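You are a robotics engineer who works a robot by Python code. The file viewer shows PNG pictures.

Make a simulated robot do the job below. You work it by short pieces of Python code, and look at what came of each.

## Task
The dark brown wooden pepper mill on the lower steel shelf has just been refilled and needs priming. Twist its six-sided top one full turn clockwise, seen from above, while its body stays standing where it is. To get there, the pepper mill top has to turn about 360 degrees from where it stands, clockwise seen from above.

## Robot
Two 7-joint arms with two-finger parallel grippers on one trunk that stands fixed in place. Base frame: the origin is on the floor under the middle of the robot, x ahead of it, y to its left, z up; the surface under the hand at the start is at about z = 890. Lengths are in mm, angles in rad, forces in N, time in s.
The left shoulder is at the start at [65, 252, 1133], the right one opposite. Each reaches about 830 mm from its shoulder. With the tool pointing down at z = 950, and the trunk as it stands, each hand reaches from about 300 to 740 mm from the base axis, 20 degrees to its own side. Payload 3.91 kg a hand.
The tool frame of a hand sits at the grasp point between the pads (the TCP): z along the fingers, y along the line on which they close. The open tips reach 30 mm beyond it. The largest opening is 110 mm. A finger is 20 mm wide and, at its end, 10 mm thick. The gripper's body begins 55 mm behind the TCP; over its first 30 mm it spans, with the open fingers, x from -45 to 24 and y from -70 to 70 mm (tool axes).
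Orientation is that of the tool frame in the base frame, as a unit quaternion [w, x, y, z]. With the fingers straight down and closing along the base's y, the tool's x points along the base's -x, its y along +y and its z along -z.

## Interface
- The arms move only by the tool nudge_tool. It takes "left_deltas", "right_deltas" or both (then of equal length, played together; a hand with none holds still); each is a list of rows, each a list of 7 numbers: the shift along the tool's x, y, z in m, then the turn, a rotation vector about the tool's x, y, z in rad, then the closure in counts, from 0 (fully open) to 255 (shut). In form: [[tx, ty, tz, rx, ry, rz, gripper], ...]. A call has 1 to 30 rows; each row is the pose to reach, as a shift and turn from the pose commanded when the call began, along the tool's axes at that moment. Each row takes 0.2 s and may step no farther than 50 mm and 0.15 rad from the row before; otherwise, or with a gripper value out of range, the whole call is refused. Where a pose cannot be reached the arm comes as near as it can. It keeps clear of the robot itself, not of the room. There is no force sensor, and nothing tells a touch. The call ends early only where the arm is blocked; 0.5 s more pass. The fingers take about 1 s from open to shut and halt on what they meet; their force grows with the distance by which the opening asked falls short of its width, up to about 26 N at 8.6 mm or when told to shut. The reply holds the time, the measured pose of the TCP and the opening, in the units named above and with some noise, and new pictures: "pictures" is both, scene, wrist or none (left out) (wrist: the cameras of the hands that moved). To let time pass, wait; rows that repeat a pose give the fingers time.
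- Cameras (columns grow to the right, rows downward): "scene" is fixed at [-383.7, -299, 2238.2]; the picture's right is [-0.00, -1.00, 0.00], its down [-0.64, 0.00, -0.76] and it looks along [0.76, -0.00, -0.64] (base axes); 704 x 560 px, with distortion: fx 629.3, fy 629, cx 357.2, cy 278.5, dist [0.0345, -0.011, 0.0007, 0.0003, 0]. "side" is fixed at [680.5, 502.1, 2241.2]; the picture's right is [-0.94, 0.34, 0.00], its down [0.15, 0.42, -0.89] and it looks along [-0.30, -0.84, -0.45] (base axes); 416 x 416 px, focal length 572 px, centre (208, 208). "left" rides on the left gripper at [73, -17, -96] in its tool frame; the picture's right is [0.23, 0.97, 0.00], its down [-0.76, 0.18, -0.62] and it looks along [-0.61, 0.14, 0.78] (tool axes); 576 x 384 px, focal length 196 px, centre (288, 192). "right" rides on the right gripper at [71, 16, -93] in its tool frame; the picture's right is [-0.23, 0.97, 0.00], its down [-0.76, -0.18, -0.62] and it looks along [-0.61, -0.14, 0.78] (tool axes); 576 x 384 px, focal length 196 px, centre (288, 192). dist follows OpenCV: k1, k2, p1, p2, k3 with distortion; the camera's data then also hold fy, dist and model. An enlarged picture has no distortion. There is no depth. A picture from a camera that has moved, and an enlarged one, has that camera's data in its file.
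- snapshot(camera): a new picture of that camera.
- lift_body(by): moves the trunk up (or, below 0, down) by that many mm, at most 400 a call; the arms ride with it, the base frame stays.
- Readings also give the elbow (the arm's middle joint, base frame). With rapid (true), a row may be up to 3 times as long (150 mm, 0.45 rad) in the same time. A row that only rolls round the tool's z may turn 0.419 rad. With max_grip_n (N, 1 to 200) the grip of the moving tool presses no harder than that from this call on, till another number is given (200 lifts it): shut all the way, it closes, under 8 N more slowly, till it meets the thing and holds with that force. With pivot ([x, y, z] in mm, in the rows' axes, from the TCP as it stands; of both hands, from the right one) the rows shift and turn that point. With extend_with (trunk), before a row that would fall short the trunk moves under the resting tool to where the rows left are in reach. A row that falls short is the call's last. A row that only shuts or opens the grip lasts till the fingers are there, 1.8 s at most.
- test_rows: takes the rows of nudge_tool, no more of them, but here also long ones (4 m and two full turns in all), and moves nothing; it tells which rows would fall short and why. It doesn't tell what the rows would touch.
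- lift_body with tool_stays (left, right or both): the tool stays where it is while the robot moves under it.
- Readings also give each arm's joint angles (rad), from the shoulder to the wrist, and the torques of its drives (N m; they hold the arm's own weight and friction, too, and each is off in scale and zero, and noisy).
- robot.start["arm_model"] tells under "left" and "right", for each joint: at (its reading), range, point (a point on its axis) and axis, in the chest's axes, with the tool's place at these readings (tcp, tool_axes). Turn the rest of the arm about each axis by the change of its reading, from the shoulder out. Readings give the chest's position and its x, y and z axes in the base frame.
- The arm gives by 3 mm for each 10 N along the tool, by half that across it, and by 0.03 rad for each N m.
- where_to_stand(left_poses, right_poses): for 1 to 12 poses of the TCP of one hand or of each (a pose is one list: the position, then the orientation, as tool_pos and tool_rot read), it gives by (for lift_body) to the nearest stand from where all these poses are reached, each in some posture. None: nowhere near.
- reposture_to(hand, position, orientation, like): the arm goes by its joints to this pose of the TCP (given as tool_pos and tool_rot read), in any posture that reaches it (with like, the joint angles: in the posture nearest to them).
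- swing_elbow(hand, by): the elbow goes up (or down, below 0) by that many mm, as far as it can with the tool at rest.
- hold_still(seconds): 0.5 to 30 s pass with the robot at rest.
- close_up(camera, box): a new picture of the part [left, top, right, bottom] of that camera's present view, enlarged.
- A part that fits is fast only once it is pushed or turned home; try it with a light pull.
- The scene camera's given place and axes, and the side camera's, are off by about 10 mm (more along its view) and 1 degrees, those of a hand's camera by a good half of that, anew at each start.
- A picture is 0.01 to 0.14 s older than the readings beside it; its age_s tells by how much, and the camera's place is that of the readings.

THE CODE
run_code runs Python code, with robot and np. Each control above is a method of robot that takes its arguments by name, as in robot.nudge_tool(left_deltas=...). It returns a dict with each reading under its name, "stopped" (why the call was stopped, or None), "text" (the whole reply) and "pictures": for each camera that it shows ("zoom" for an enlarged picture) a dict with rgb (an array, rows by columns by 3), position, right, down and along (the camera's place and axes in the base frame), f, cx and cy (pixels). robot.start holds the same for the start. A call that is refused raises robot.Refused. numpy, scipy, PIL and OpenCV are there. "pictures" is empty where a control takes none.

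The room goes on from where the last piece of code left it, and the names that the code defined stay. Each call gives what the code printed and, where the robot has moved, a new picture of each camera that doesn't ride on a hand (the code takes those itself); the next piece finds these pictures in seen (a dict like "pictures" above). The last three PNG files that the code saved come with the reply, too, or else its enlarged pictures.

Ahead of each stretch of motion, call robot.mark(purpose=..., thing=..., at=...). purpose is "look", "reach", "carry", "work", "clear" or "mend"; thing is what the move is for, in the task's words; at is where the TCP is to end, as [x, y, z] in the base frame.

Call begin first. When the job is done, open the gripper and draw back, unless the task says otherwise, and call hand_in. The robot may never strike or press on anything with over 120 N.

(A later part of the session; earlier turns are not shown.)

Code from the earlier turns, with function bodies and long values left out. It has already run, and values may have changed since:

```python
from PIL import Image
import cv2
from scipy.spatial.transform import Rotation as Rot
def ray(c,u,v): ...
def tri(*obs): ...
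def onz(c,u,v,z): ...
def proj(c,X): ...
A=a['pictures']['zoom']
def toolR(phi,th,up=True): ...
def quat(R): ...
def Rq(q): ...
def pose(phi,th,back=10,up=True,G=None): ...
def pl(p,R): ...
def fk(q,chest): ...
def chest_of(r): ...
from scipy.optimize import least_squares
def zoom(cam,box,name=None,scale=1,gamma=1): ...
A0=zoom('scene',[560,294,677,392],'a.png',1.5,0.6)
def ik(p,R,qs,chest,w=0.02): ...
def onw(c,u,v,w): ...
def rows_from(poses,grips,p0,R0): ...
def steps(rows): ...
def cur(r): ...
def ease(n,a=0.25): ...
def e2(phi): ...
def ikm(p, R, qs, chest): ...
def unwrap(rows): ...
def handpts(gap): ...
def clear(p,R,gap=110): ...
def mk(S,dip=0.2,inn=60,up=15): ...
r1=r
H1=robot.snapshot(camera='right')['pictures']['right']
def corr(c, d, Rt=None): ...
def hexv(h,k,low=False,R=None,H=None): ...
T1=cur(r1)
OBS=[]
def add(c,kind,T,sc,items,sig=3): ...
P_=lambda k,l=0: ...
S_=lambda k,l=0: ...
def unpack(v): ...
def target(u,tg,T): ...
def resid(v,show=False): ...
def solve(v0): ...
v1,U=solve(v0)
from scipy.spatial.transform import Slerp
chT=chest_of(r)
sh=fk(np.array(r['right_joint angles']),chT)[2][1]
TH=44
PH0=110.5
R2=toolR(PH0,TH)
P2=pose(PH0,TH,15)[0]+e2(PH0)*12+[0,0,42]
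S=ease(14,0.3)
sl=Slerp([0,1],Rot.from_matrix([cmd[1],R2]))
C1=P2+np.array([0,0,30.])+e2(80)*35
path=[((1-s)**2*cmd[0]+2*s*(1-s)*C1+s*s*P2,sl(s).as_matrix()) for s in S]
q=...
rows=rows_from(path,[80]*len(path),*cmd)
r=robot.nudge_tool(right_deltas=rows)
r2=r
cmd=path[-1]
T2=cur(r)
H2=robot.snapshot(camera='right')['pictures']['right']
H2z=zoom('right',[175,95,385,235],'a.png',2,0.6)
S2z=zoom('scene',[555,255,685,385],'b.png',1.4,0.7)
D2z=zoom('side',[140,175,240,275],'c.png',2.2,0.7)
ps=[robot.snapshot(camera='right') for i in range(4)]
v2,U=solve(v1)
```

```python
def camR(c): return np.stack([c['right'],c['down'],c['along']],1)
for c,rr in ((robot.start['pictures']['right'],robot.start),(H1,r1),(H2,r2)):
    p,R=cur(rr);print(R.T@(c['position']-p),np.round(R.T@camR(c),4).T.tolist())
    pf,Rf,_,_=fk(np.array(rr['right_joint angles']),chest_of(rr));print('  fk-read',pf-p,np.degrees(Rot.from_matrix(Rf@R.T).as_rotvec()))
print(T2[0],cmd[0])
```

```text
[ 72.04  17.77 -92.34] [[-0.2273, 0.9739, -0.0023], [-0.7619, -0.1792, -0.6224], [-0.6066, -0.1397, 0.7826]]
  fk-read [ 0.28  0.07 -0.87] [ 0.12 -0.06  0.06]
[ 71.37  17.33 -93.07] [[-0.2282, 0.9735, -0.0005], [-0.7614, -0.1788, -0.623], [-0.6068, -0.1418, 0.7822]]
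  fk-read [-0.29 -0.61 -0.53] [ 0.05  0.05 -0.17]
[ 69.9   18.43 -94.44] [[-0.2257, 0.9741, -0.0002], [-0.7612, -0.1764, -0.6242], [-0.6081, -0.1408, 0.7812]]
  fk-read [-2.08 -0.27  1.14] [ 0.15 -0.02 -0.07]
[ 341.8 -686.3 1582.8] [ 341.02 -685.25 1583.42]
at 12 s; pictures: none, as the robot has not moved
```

```python
MR=np.array([[-0.2271,0.9738,-0.001],[-0.7615,-0.1781,-0.6232],[-0.6072,-0.1408,0.782]]).T
uu,_,vt=np.linalg.svd(MR);MR=uu@vt;MP=np.array([71,17,-93.])
def avgT(rr,c=None):
    p,R=cur(rr);pf,Rf,_,_=fk(np.array(rr['right_joint angles']),chest_of(rr))
    Ps=[p,pf];Rs=[R,Rf]
    if c is not None:
        Rc=camR(c)@MR.T;Ps.append(c['position']-Rc@np.array([71,17,-93.]));Rs.append(Rc)
    return np.mean(Ps,0),Rot.from_matrix(Rs).mean().as_matrix()
def hcam(c,T,d):
    c2=dict(c);Rm=T[1]@Rot.from_rotvec(d[3:]).as_matrix()@MR
    c2['position']=T[0]+T[1]@(MP+d[:3]);c2['right'],c2['down'],c2['along']=Rm.T
    return c2
TS={id(T1):(0,avgT(r1,H1)),id(T2):(1,avgT(r2,H2))}
def resid(v,show=False):
    u=unpack(v);out=[];Tt={}
    for k,(i,T) in TS.items():
        d=v[47+6*i:53+6*i];Tt[k]=(T[0]+d[:3],Rot.from_rotvec(d[3:]).as_matrix()@T[1]);out+=list(d[:3]/0.7)+list(d[3:]/0.002)
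    for c,kind,T,sc,tg,uv,sig in OBS:
        if T is not None: T=Tt[id(T)]
        cc=hcam(c,T,u['H']) if kind=='H' else corr(c,u[kind])
        e=(proj(cc,target(u,tg,T))[0])*sc-uv;out+=list(e/sig)
        if show and np.abs(e/sig).max()>1.5: print(kind,tg,e)
    for k,sp,sr in (('S',12,.017),('D',12,.017),('H',6,.01)): out+=list(u[k][:3]/sp)+list(u[k][3:]/sr)
    out+=[(u['scr'][0]-24)/1.0,(u['scr'][1]+60)/3,(u['pep'][2]-u['salt'][2])/1.0]
    return np.array(out)
v3,U=solve(np.concatenate([v2,np.zeros(12)]));print(v3[47:50],v3[53:56],TS[id(T2)][1][0])
```

```text
S [  8.38   4.5  -11.42] [ 0.58  0.19 -0.03]
D [-0.75 -8.24 -7.61] [ 0.17 -0.08  0.23]
H [  7.65   0.88 -13.46] [-0.27 -0.07  0.37]
pep [ 348.49 -708.72 1540.57   50.52] [0.81 1.08 1.21 0.34] salt [ 258.83 -696.79 1540.4    63.17] 27.342709968081028 33.92654934971262 [ 23.54 -63.85  24.87  45.18] 22.27815716536723 191
[-0.08 -0.48  0.2 ] [ 0.06  0.49 -0.14] [ 340.44 -685.95 1583.24]
at 12 s; pictures: none, as the robot has not moved
```

```python
M=np.array([348.5,-708.7,1530.8])
Tm=TS[id(T2)][1]
cmd=((cmd[0]+Tm[0])/2,Rot.from_matrix([cmd[1],Tm[1],Tm[1]]).mean().as_matrix())
for phi in (85,88,90,110.5,130,150,155): 
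    p,R=pose(phi,TH,15);print(phi,round(np.linalg.norm(p-190*R[:,2]-sh)),end='; ')
def go(path,grips,test=False,**kw):
    global cmd,r
    rows=rows_from(path,grips,*cmd)
    if test:
        print(steps(rows),robot.test_rows(right_deltas=rows)['text']);return
    r=robot.nudge_tool(right_deltas=rows,**kw);cmd=path[-1]
    T=avgT(r)
    print('t',r['t'],'stopped',r['stopped'],'gap',r['right_finger_gap'],'err',T[0]-cmd[0],np.degrees(Rot.from_matrix(T[1]@cmd[1].T).as_rotvec()),'q',r['right_joint angles'],'tau',r['right_joint torques'],r['chest position'])
    return r
Pg,Rg=pose(PH0,TH,15)
sl=Slerp([0,1],Rot.from_matrix([cmd[1],Rg]));S=ease(7,0.35)
path=[(cmd[0]+(Pg-cmd[0])*s,sl(s).as_matrix()) for s in S]
robot.mark(purpose="reach",thing="pepper mill top",at=[round(float(x)) for x in Pg])
go(path,[86,92,96,96,96,96,96]);T3=avgT(r);r3=r
H3z=zoom('right',[175,95,385,235],'a.png',2,0.6)
S3z=zoom('scene',[555,280,685,410],'b.png',1.4,0.7)
D3z=zoom('side',[140,195,240,295],'c.png',2.2,0.7)
cc=hcam(H3z,avgT(r,H3z),U['H']);print((proj(cc,[target(U,P_(i),None) for i in range(6)])*2).round().tolist())
```

```text
85 630; 88 625; 90 622; 110.5 600; 130 594; 150 605; 155 610; t 13.4 stopped None gap 68.9 err [-1.08 -0.14  0.25] [ 0.19 -0.15 -0.32] q [2.861, 0.983, -1.991, 0.932, -2.161, 1.857, 0.679] tau [9.14, -14.76, 4.11, -0.01, -0.29, -0.57, -0.17] [-16.8, -0.4, 1262.3]
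[[439.0, 562.0], [638.0, 635.0], [808.0, 489.0], [765.0, 277.0], [564.0, 219.0], [408.0, 358.0]]
at 13 s; pictures: scene, side, a.png, b.png, c.png
```

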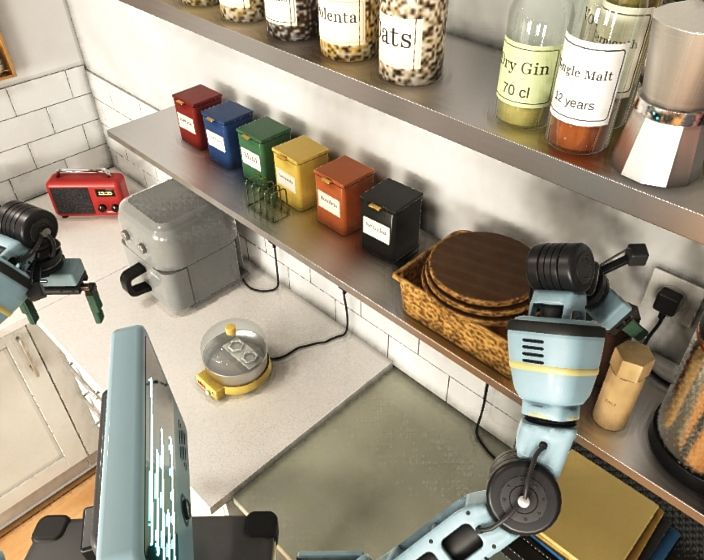

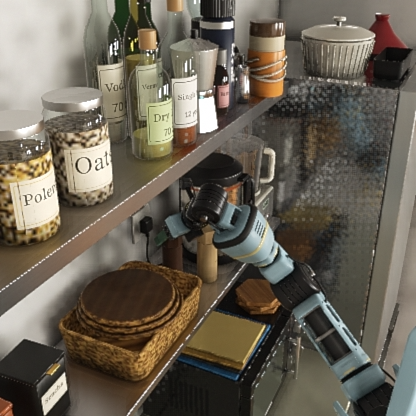

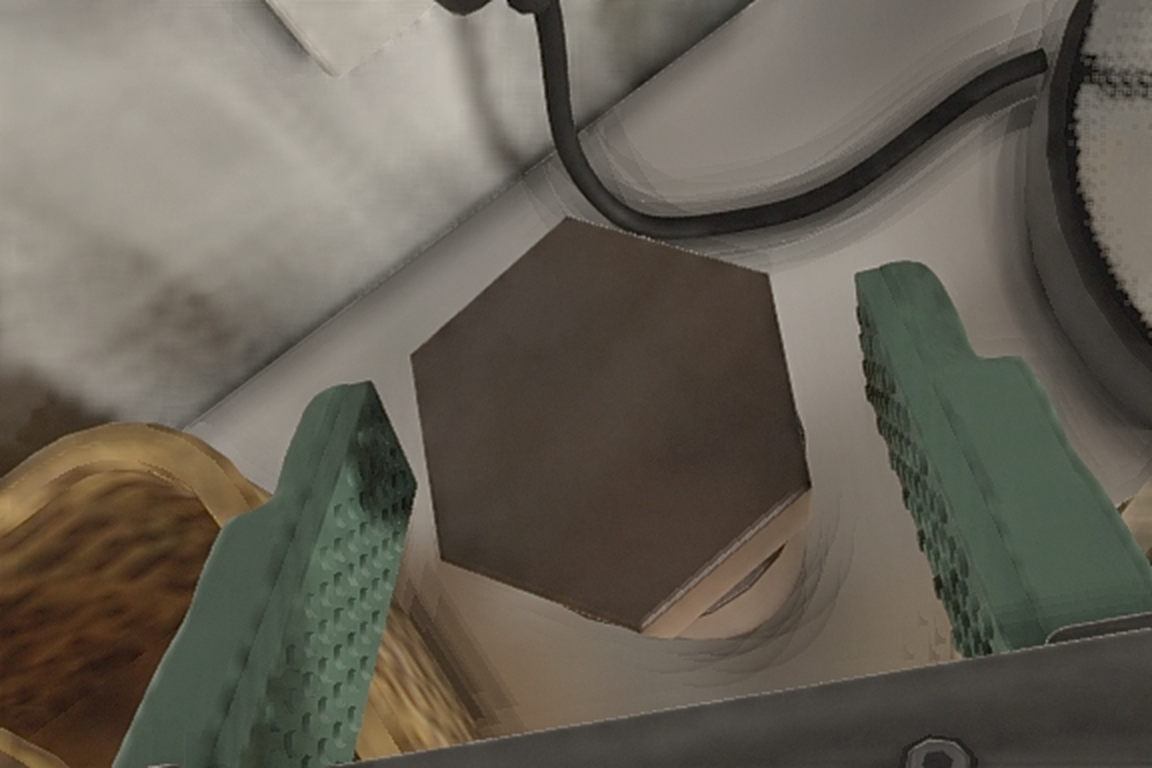

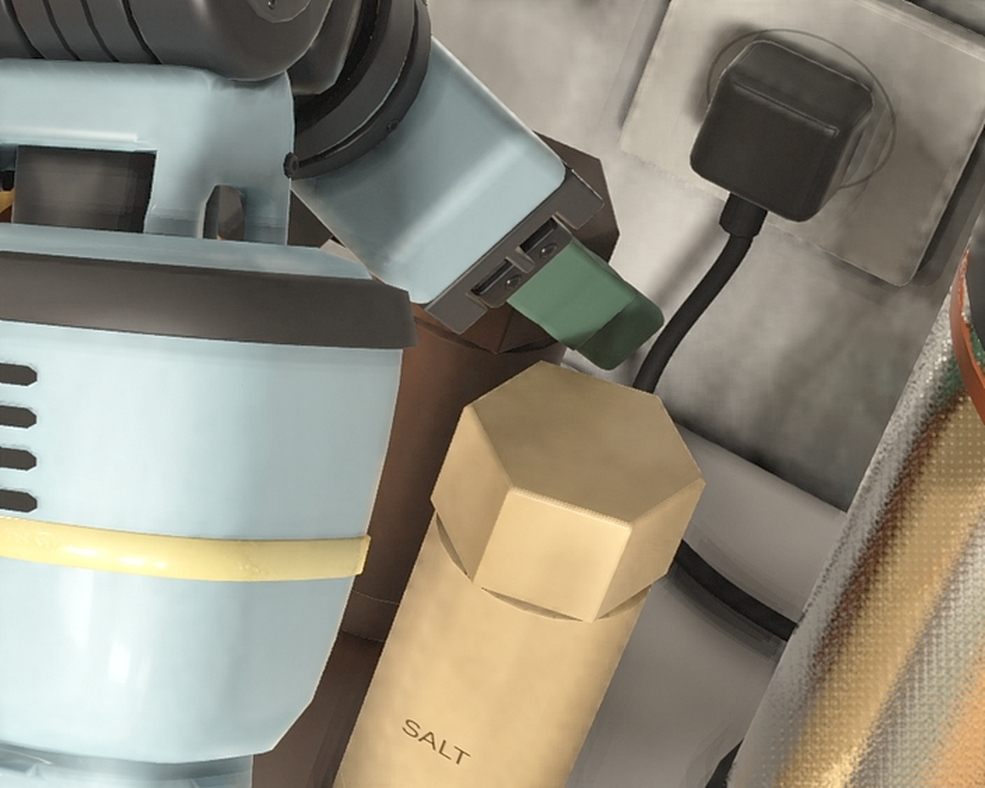

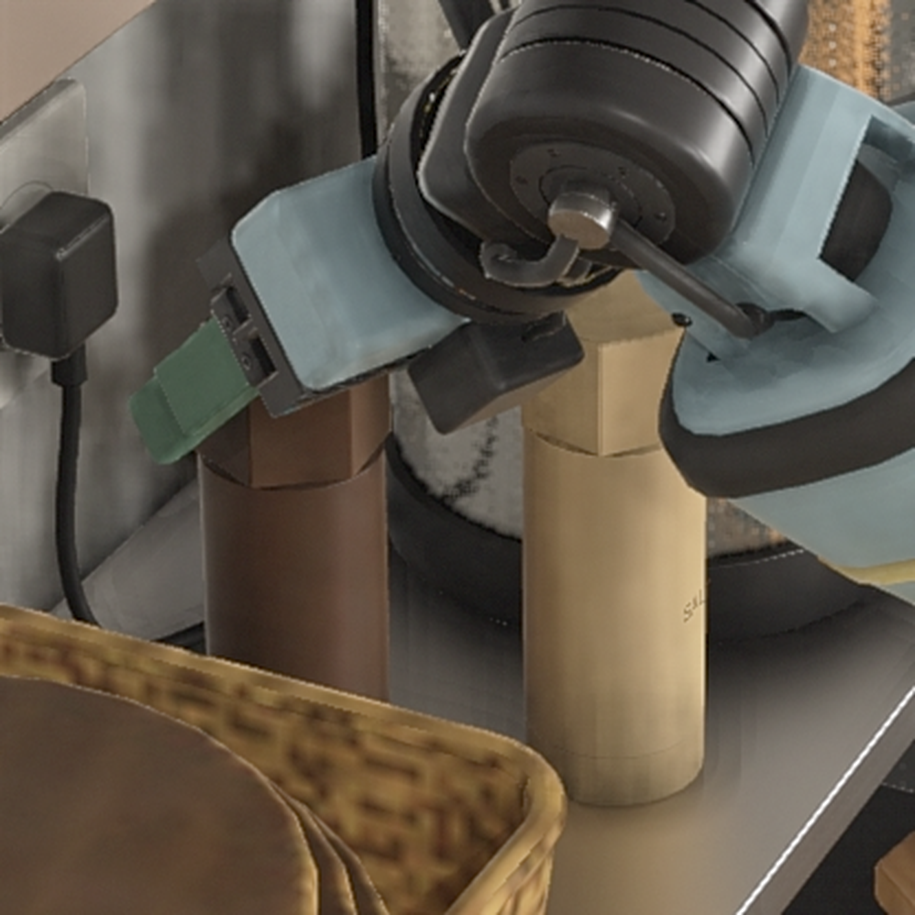

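```python
def stack(cam,box,n=8):
    zs=[zoom(cam,box) for i in range(n)]
    return np.mean([z['rgb'].astype(float) for z in zs],0),zs[0]
def enh(im,s1=1.2,s2=12,k=10):
    g=np.log(im.mean(2)+3);d=cv2.GaussianBlur(g,(0,0),s1)-cv2.GaussianBlur(g,(0,0),s2)
    return np.clip(128+128*k*d,0,255).astype(np.uint8)
BOXD=[140,230,209,299]
Dref,Dc=stack('side',BOXD)
Href,Hc=stack('right',[240,125,350,220],6)
print(np.abs(Dref-Dc['rgb']).mean())
Image.fromarray(np.hstack([np.clip(255*(Dref/255)**0.6,0,255).astype(np.uint8),np.dstack([enh(Dref)]*3)])).resize((1664,832),Image.LANCZOS).save('a.png')
Image.fromarray(enh(Href,2,25,14)).resize((1152,768)).save('b.png')
def hexfit(c,T,uvs,sc,ks):
    cc=hcam(c,T,U['H'])
    s=least_squares(lambda h:(proj(cc,[hexv(h,k,0,U['R'],0) for k in ks])*sc-np.array(uvs)).ravel(),U['pep'])
    return s.x,np.abs(s.fun).max()
h,e=hexfit(H3z,cmd,[(441,559),(641,632),(810,488),(768,274),(567,217),(411,355)],2,range(6));print('hex as seen from commanded pose',h,e, 'lateral',(h[:3]-M)@cmd[1][:,1],'fwd',-(h[:3]-M)@e2(PH0))
```

```text
0.585829153568787
hex as seen from commanded pose [ 349.5  -709.21 1540.1    50.72] 1.312448408230921 lateral -0.7561518186339782 fwd 0.8288142816791194
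at 13 s; pictures: a.png, b.png
```

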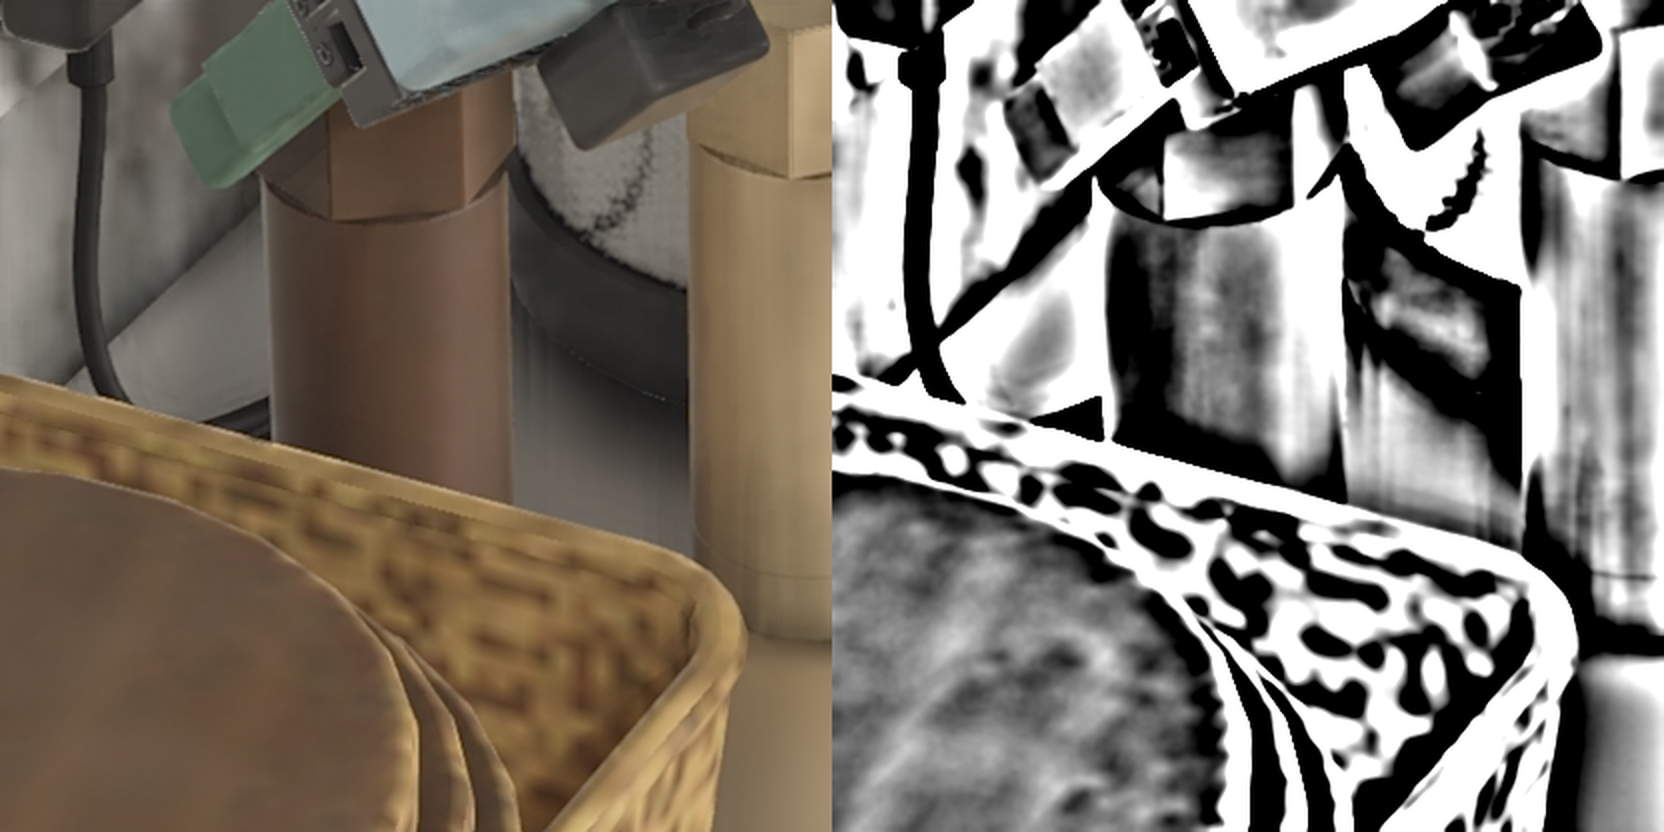

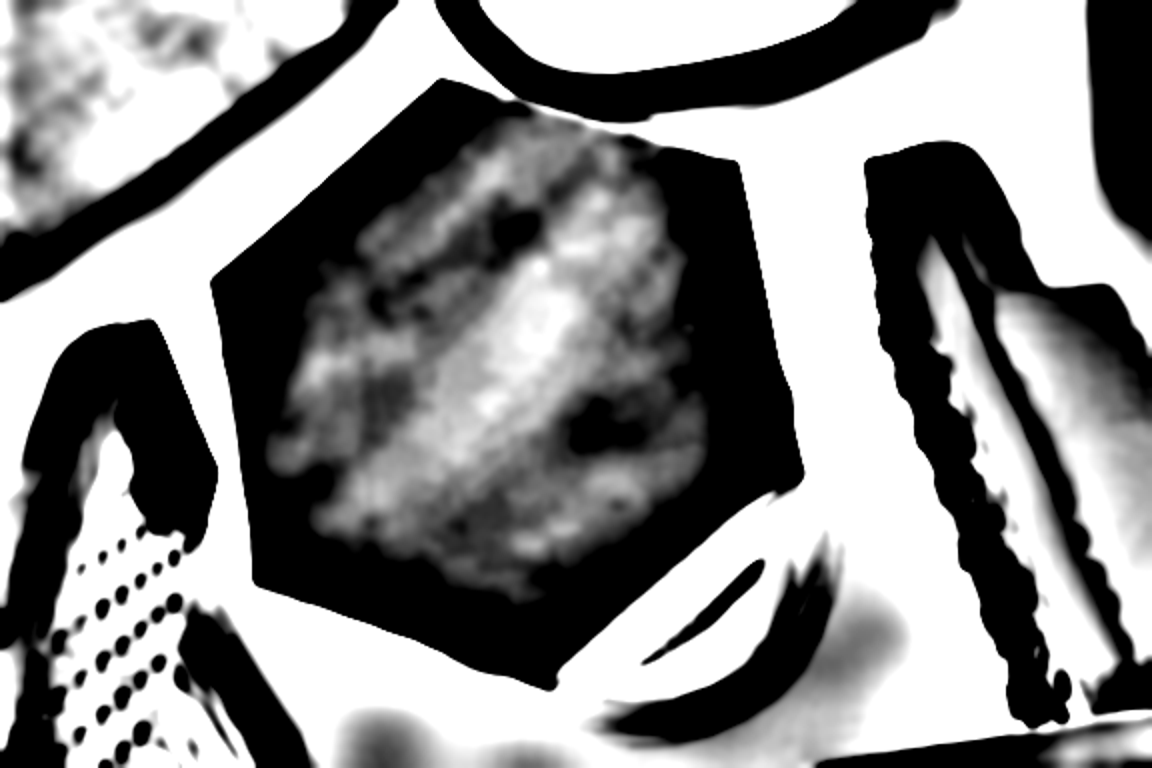

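```python
M=np.array([349.3,-709.1,1530.6])
PLO=90.5
def arc(a,b,n,al=0.25): return [pose(a+(b-a)*s,TH,15) for s in ease(n,al)]
Pg=pose(PH0,TH,15)
robot.mark(purpose="work",thing="pepper mill top",at=[round(float(x)) for x in pose(PLO,TH,15)[0]])
go(arc(PH0,PLO,5),[255]*5,test=True)
go([Pg,Pg],[110,255])
Hg=zoom('right',[175,95,385,235],'a.png',2,0.6)
Dg,_=stack('side',BOXD)
print(r['right_finger_gap'])
Image.fromarray(np.hstack([np.clip(255*(x/255)**0.6,0,255).astype(np.uint8) for x in (Dref,Dg)])).resize((1664,832),Image.LANCZOS).save('b.png')
```

```text
(np.float64(1.2249948378173035), np.float64(0.09308422677303095)) every row is in reach
t 14.6 stopped None gap 54.3 err [-0.92  0.7   0.26] [ 0.2  -0.23 -0.32] q [2.857, 0.981, -1.99, 0.929, -2.161, 1.855, 0.681] tau [10.02, -14.97, 4.58, 0.11, -0.37, -0.61, -0.21] [-16.8, -0.3, 1262.3]
54.3
at 15 s; pictures: scene, side, a.png, b.png
```

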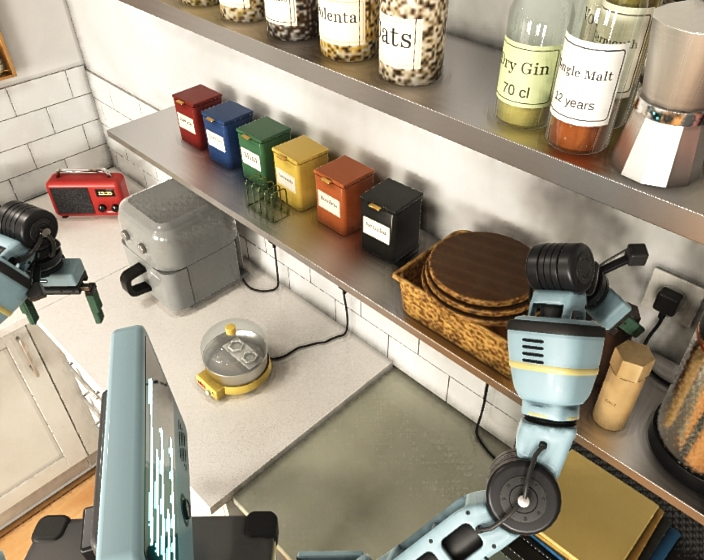

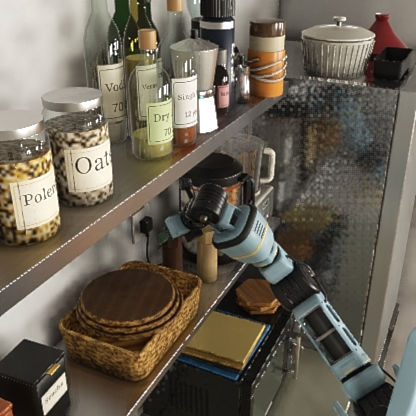

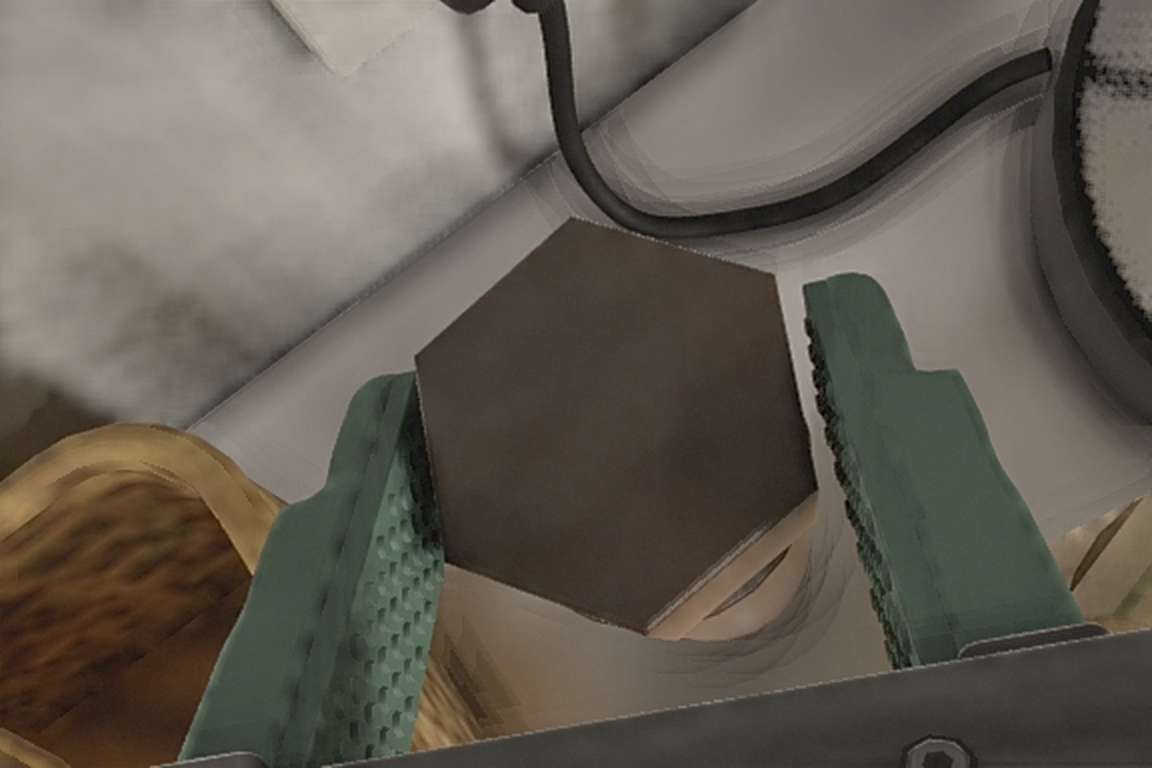

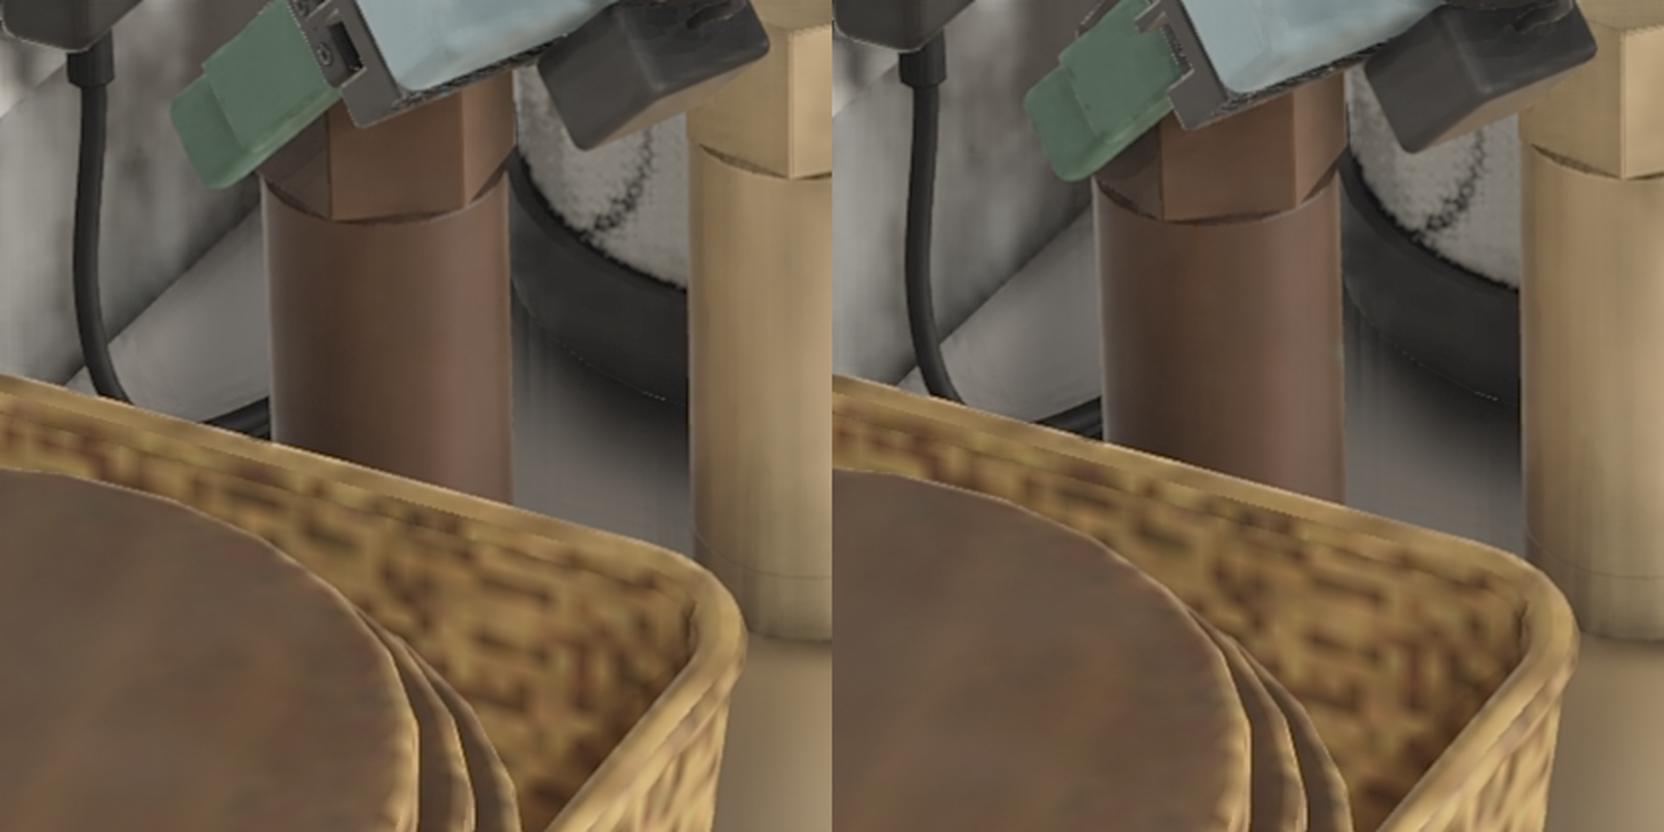

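```python
print(r['text'])
Hg2=zoom('right',[250,125,346,221],'a.png',2,0.55)
Hg3=zoom('right',[175,95,385,235],None)
print(np.abs(Hg3['rgb'].astype(float)-Hg['rgb']).mean())
Sg=zoom('scene',[570,275,670,375],'b.png',1.4,0.6)
cc=hcam(Hg2,cmd,U['H'])
for g in (54.3,48):
    print(g,(proj(cc,cmd[0]+np.array([[10,g/2,30],[10,g/2,0],[-10,g/2,30],[10,-g/2,30],[10,-g/2,0],[-10,-g/2,0]])@cmd[1].T)*2).round().tolist())
```

```text
t: 14.6
left_tool_pos: [483.7, 252.6, 1432.0]
left_tool_rot: [0.002, 0.0, 1.0, -0.001]
left_finger_gap: 110.1
left_joint angles: [2.473, 0.414, -1.89, 0.901, -1.014, 2.016, -2.641]
left_joint torques: [17.86, -2.19, 3.59, -1.88, 0.17, 0.01, 0.16]
left_elbow: [236.8, 361.8, 1474.6]
right_tool_pos: [344.6, -698.0, 1540.9]
right_tool_rot: [0.221, 0.755, -0.528, 0.321]
right_finger_gap: 54.3
right_joint angles: [2.857, 0.981, -1.99, 0.929, -2.161, 1.855, 0.681]
right_joint torques: [10.02, -14.97, 4.58, 0.11, -0.37, -0.61, -0.21]
right_elbow: [97.0, -515.4, 1446.7]
right joints allow a turn about the tool's z of: [2.443, -3.665]
trunk travel left (down, up): [-514.0, 0.0]
chest position: [-16.8, -0.3, 1262.3]
chest axes: [[0.9923, 0.0, -0.124], [0.0, 1.0, 0.0], [0.124, 0.0, 0.9923]]
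4.134167329764661
54.3 [[755.0, 166.0], [806.0, 333.0], [781.0, 344.0], [206.0, 287.0], [156.0, 466.0], [236.0, 638.0]]
48 [[722.0, 173.0], [767.0, 341.0], [750.0, 350.0], [236.0, 280.0], [192.0, 459.0], [269.0, 632.0]]
at 15 s; pictures: a.png, b.png
```

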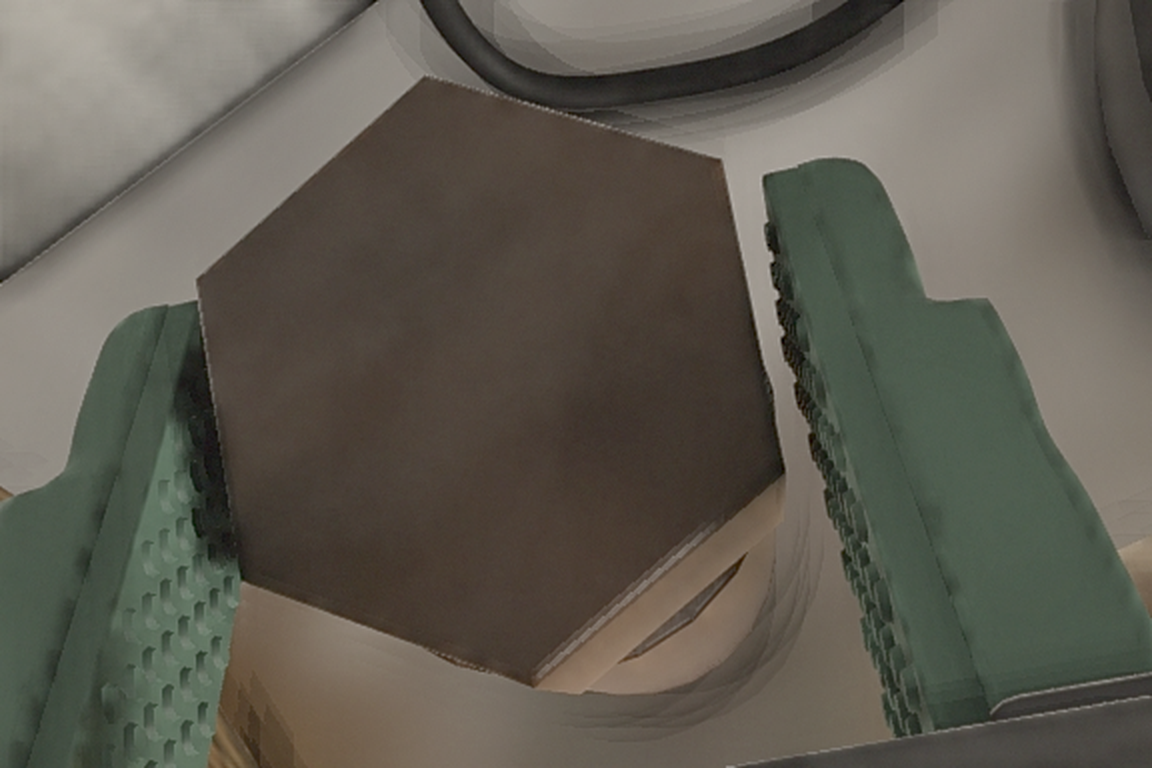

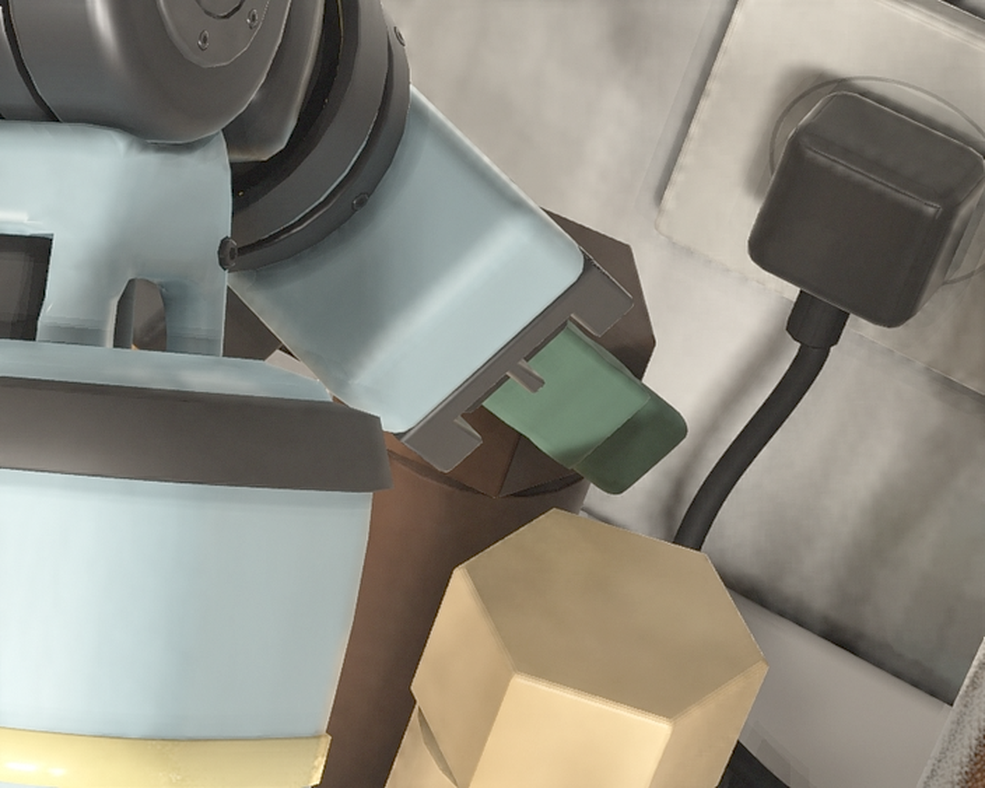

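```python
go(arc(PH0,PLO,5),[255]*5)
Hs=zoom('right',[175,95,385,235],'a.png',2,0.6)
D1,_=stack('side',BOXD)
def body(im): return im[100:230,125:265]
def enh2(im):
    g=np.log(im.mean(2)+3);d=cv2.GaussianBlur(g,(0,0),0.9)-cv2.GaussianBlur(g,(0,0),5)
    return np.clip(128+128*30*d,0,255).astype(np.uint8)
def cmpD(ims,name):
    top=np.hstack([cv2.resize(np.clip(255*(x[40:270,90:320]/255)**0.6,0,255).astype(np.uint8),(560,560),interpolation=cv2.INTER_CUBIC) for x in ims])
    bot=np.hstack([cv2.resize(np.dstack([body(enh2(x))]*3),(560,520),interpolation=cv2.INTER_CUBIC) for x in ims])
    Image.fromarray(np.vstack([top,bot])).save(name)
cmpD([Dg,D1],'b.png')
```

```text
t 16.1 stopped None gap 54.1 err [-0.25  0.8   0.63] [ 0.2  -0.12 -0.29] q [2.747, 0.833, -2.042, 0.707, -2.248, 1.916, 0.876] tau [12.68, -12.82, 3.82, 0.26, -0.7, -0.53, -0.24] [-16.7, -0.3, 1262.3]
at 16 s; pictures: scene, side, a.png, b.png
```

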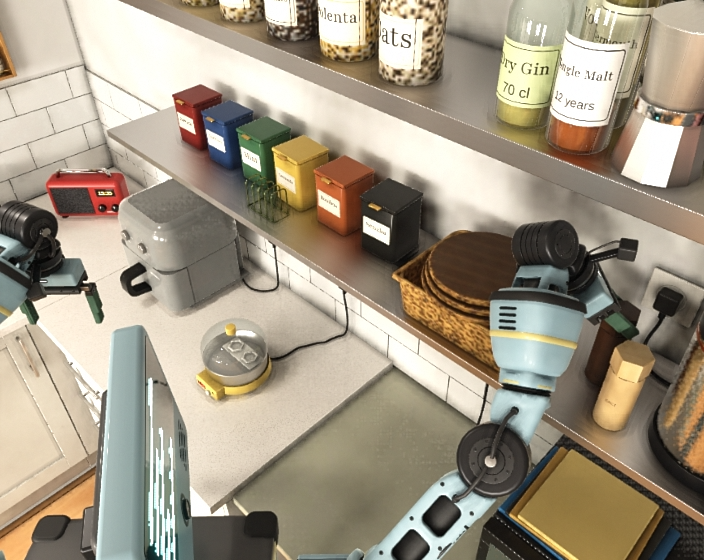

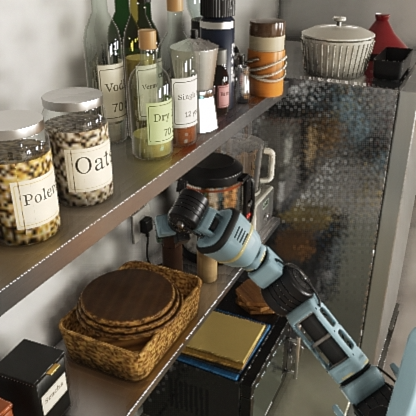

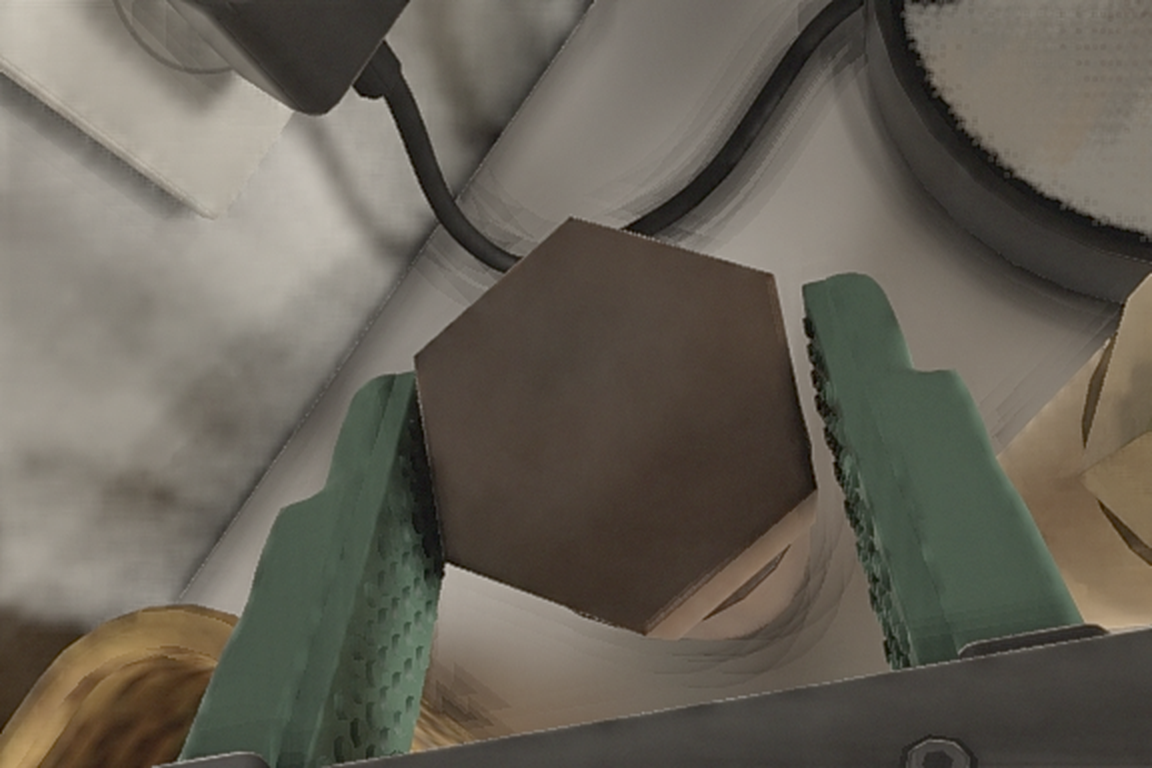

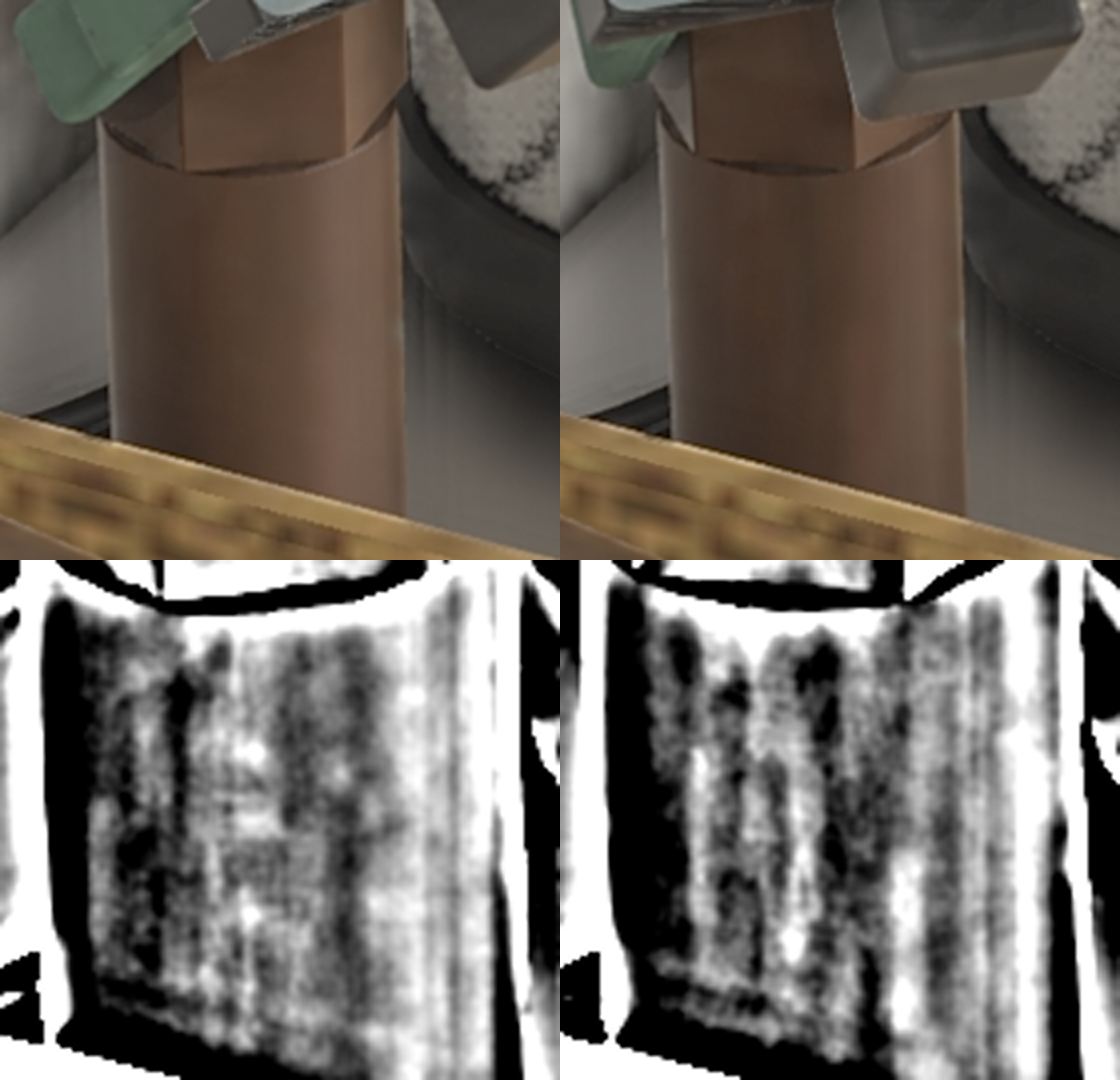

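```python
Hs2=zoom('right',[250,125,346,221],None)
def crop(z,b,k): 
    im=z[b[1]:b[3],b[0]:b[2]];return cv2.resize(np.clip(255*(im/255.)**0.55,0,255).astype(np.uint8),None,fx=k,fy=k,interpolation=cv2.INTER_CUBIC)
Image.fromarray(np.hstack([crop(z['rgb'],(270,230,410,370),5) for z in (Hg2,Hs2)])).save('a.png')
A1s,A1=stack('scene',[560,294,677,392],8)
Image.fromarray(np.hstack([crop(z,(140,220,340,550),3) for z in (A0['rgb'],A1s)])).save('b.png')
def unwrapc(im,c,kind,a0,a1,z0,z1,Rb=25.2,ctr=None):
    ctr=U['pep'] if ctr is None else ctr
    cc=corr(c,U[kind]);aa=np.radians(np.arange(a0,a1,0.25));zz=np.arange(z1,z0,-0.15)
    AA,ZZ=np.meshgrid(aa,zz);P=np.stack([ctr[0]+Rb*np.cos(AA),ctr[1]+Rb*np.sin(AA),ZZ],-1).reshape(-1,3)
    uv=proj(cc,P).reshape(AA.shape+(2,)).astype(np.float32)
    return cv2.remap(im.astype(np.float32),uv[...,0]-0.5,uv[...,1]-0.5,cv2.INTER_CUBIC)
def flat(u,k=25,s=3):
    g=np.log(u.mean(2)+3);g=cv2.GaussianBlur(g,(0,0),s);g=g-g.mean(0,keepdims=True);g=g-cv2.GaussianBlur(g,(0,0),40)
    return g
def show(g,k=30): return np.clip(128+128*k*g,0,255).astype(np.uint8)
us=[unwrapc(x,Dc,'D',10,140,1455,1503) for x in (Dref,Dg,D1)]
Image.fromarray(np.vstack([show(flat(u)) for u in us])).save('c.png')
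```

```text
at 16 s; pictures: a.png, b.png, c.png
```

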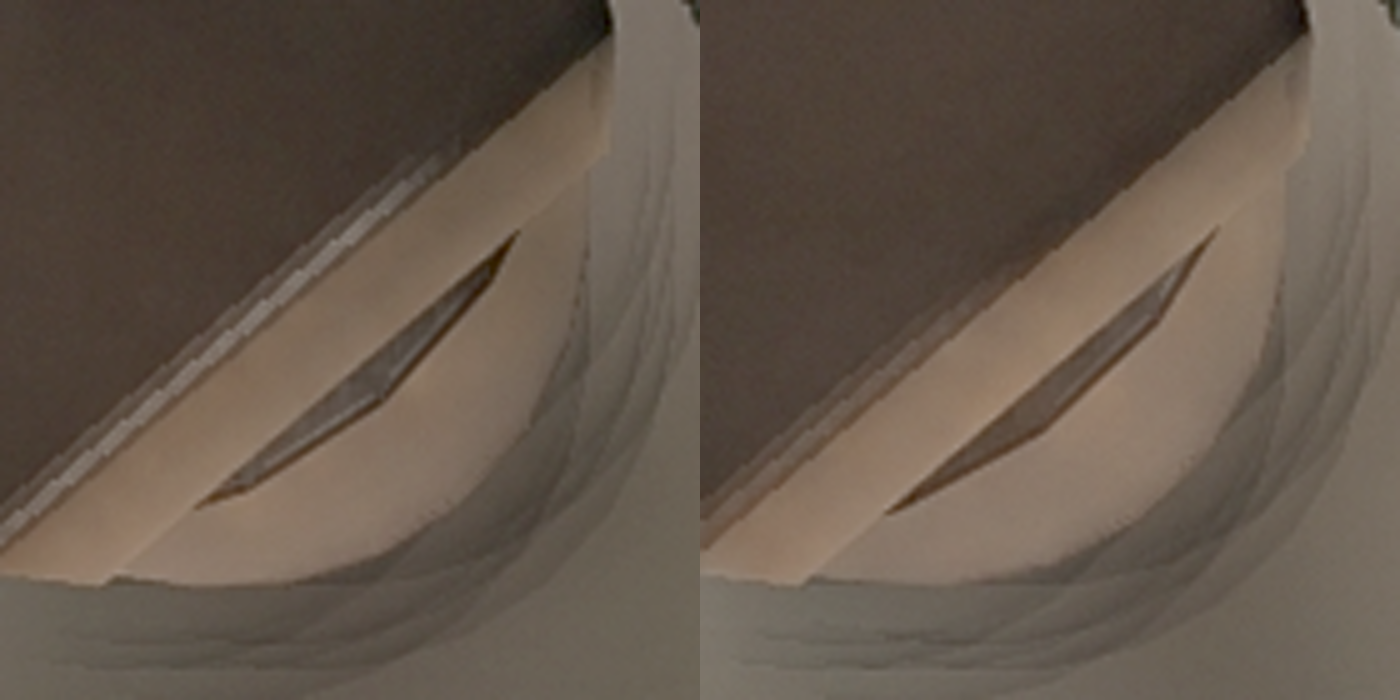

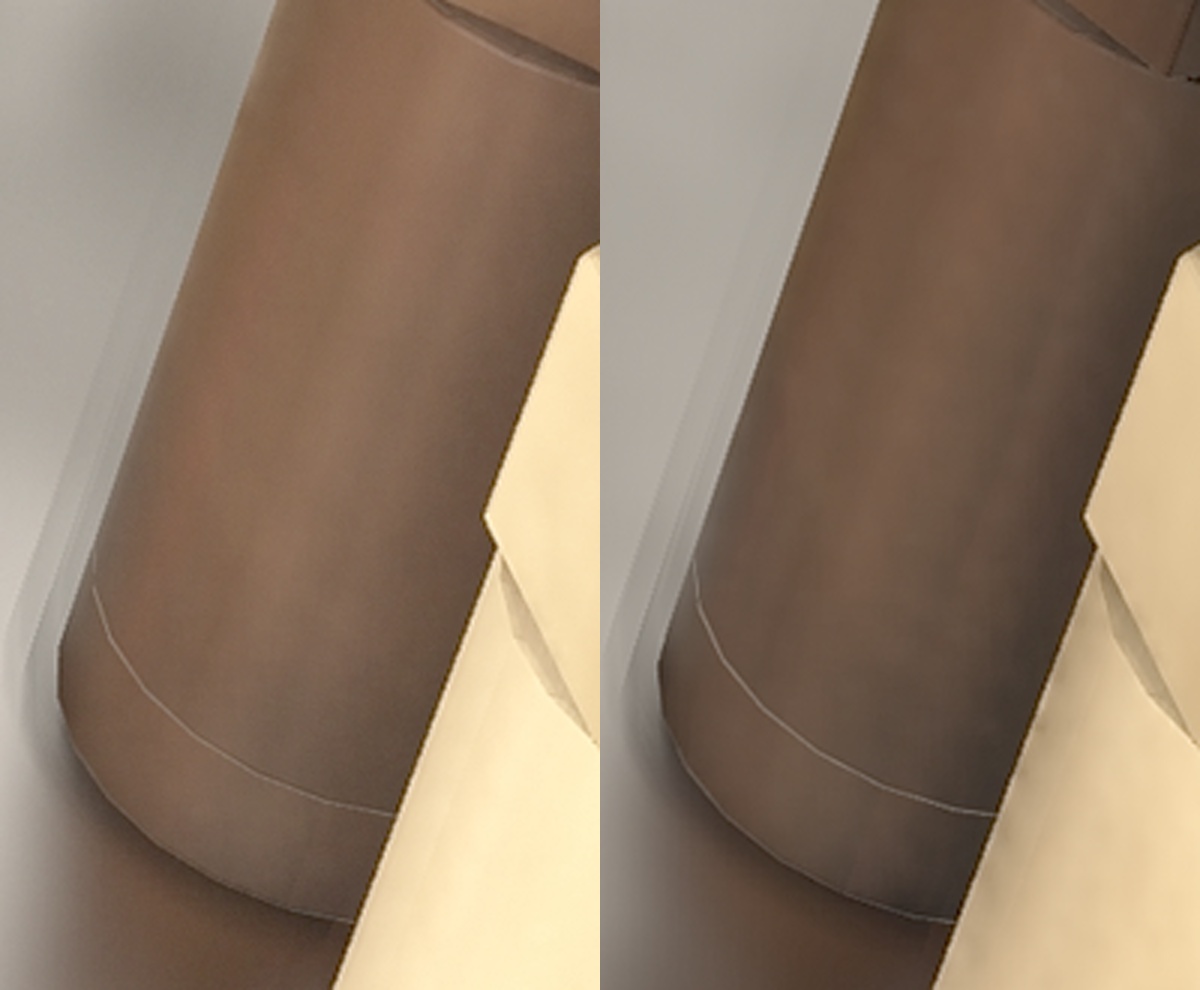

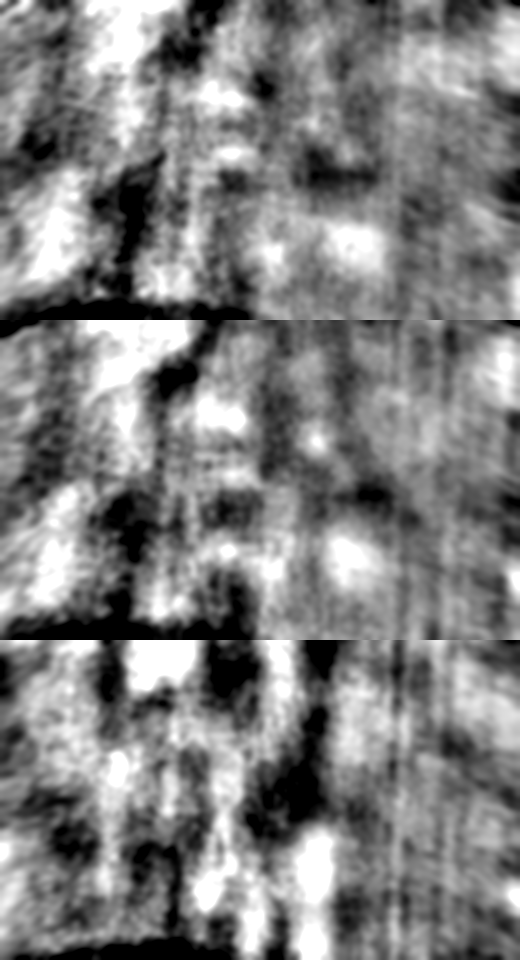

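```python
def rimaz(c,T,pts,zb):
    cc=hcam(c,T,U['H']);out=[]
    for u,v in pts:
        X=onz(cc,270+u/5,230+v/5,zb);out.append(X)
    return np.array(out)
Tg=pose(PH0,TH,15);Ts=pose(PLO,TH,15)
for c,T,pts,hx in ((Hg2,Tg,[(243,492),(383,400),(490,280)],[(108,582),(608,150)]),(Hs2,Ts,[(340,432),(460,320)],[(106,582),(607,152)])):
    X=rimaz(c,T,pts+hx,1506)
    # centre from the two lower hex corners
    a_,b_=X[-2][:2],X[-1][:2];L=np.linalg.norm(b_-a_);t_=(b_-a_)/L;ctr=(a_+b_)/2+np.array([-t_[1],t_[0]])*L*0.866
    print(L,ctr,[(round(np.degrees(np.arctan2(*(x[:2]-ctr)[::-1])),1),round(np.linalg.norm(x[:2]-ctr),1)) for x in X])
def ring(im,c,a0=108,a1=170,ctr=None):
    # trace the thin bright ring near the base, and return its height against azimuth
    u=unwrapc(im,c,'S',a0,a1,1398,1412,ctr=ctr);g=u.mean(2);g=cv2.GaussianBlur(g,(0,0),1.5)-cv2.GaussianBlur(g,(0,0),8)
    return g
gs=[ring(x,A0,100,180) for x in (A0['rgb'],A1s)]
Image.fromarray(np.clip(128+20*np.vstack(gs),0,255).astype(np.uint8)).resize((1280,752)).save('a.png')
```

```text
27.653455348483533 [ 349.4  -709.66] [(np.float64(125.3), np.float64(25.8)), (np.float64(140.9), np.float64(25.7)), (np.float64(155.9), np.float64(25.7)), (np.float64(111.1), np.float64(27.7)), (np.float64(171.1), np.float64(27.7))]
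27.631433308022626 [ 349.2  -709.65] [(np.float64(115.9), np.float64(25.6)), (np.float64(131.3), np.float64(25.7)), (np.float64(90.9), np.float64(27.6)), (np.float64(150.9), np.float64(27.6))]
at 16 s; pictures: a.png
```

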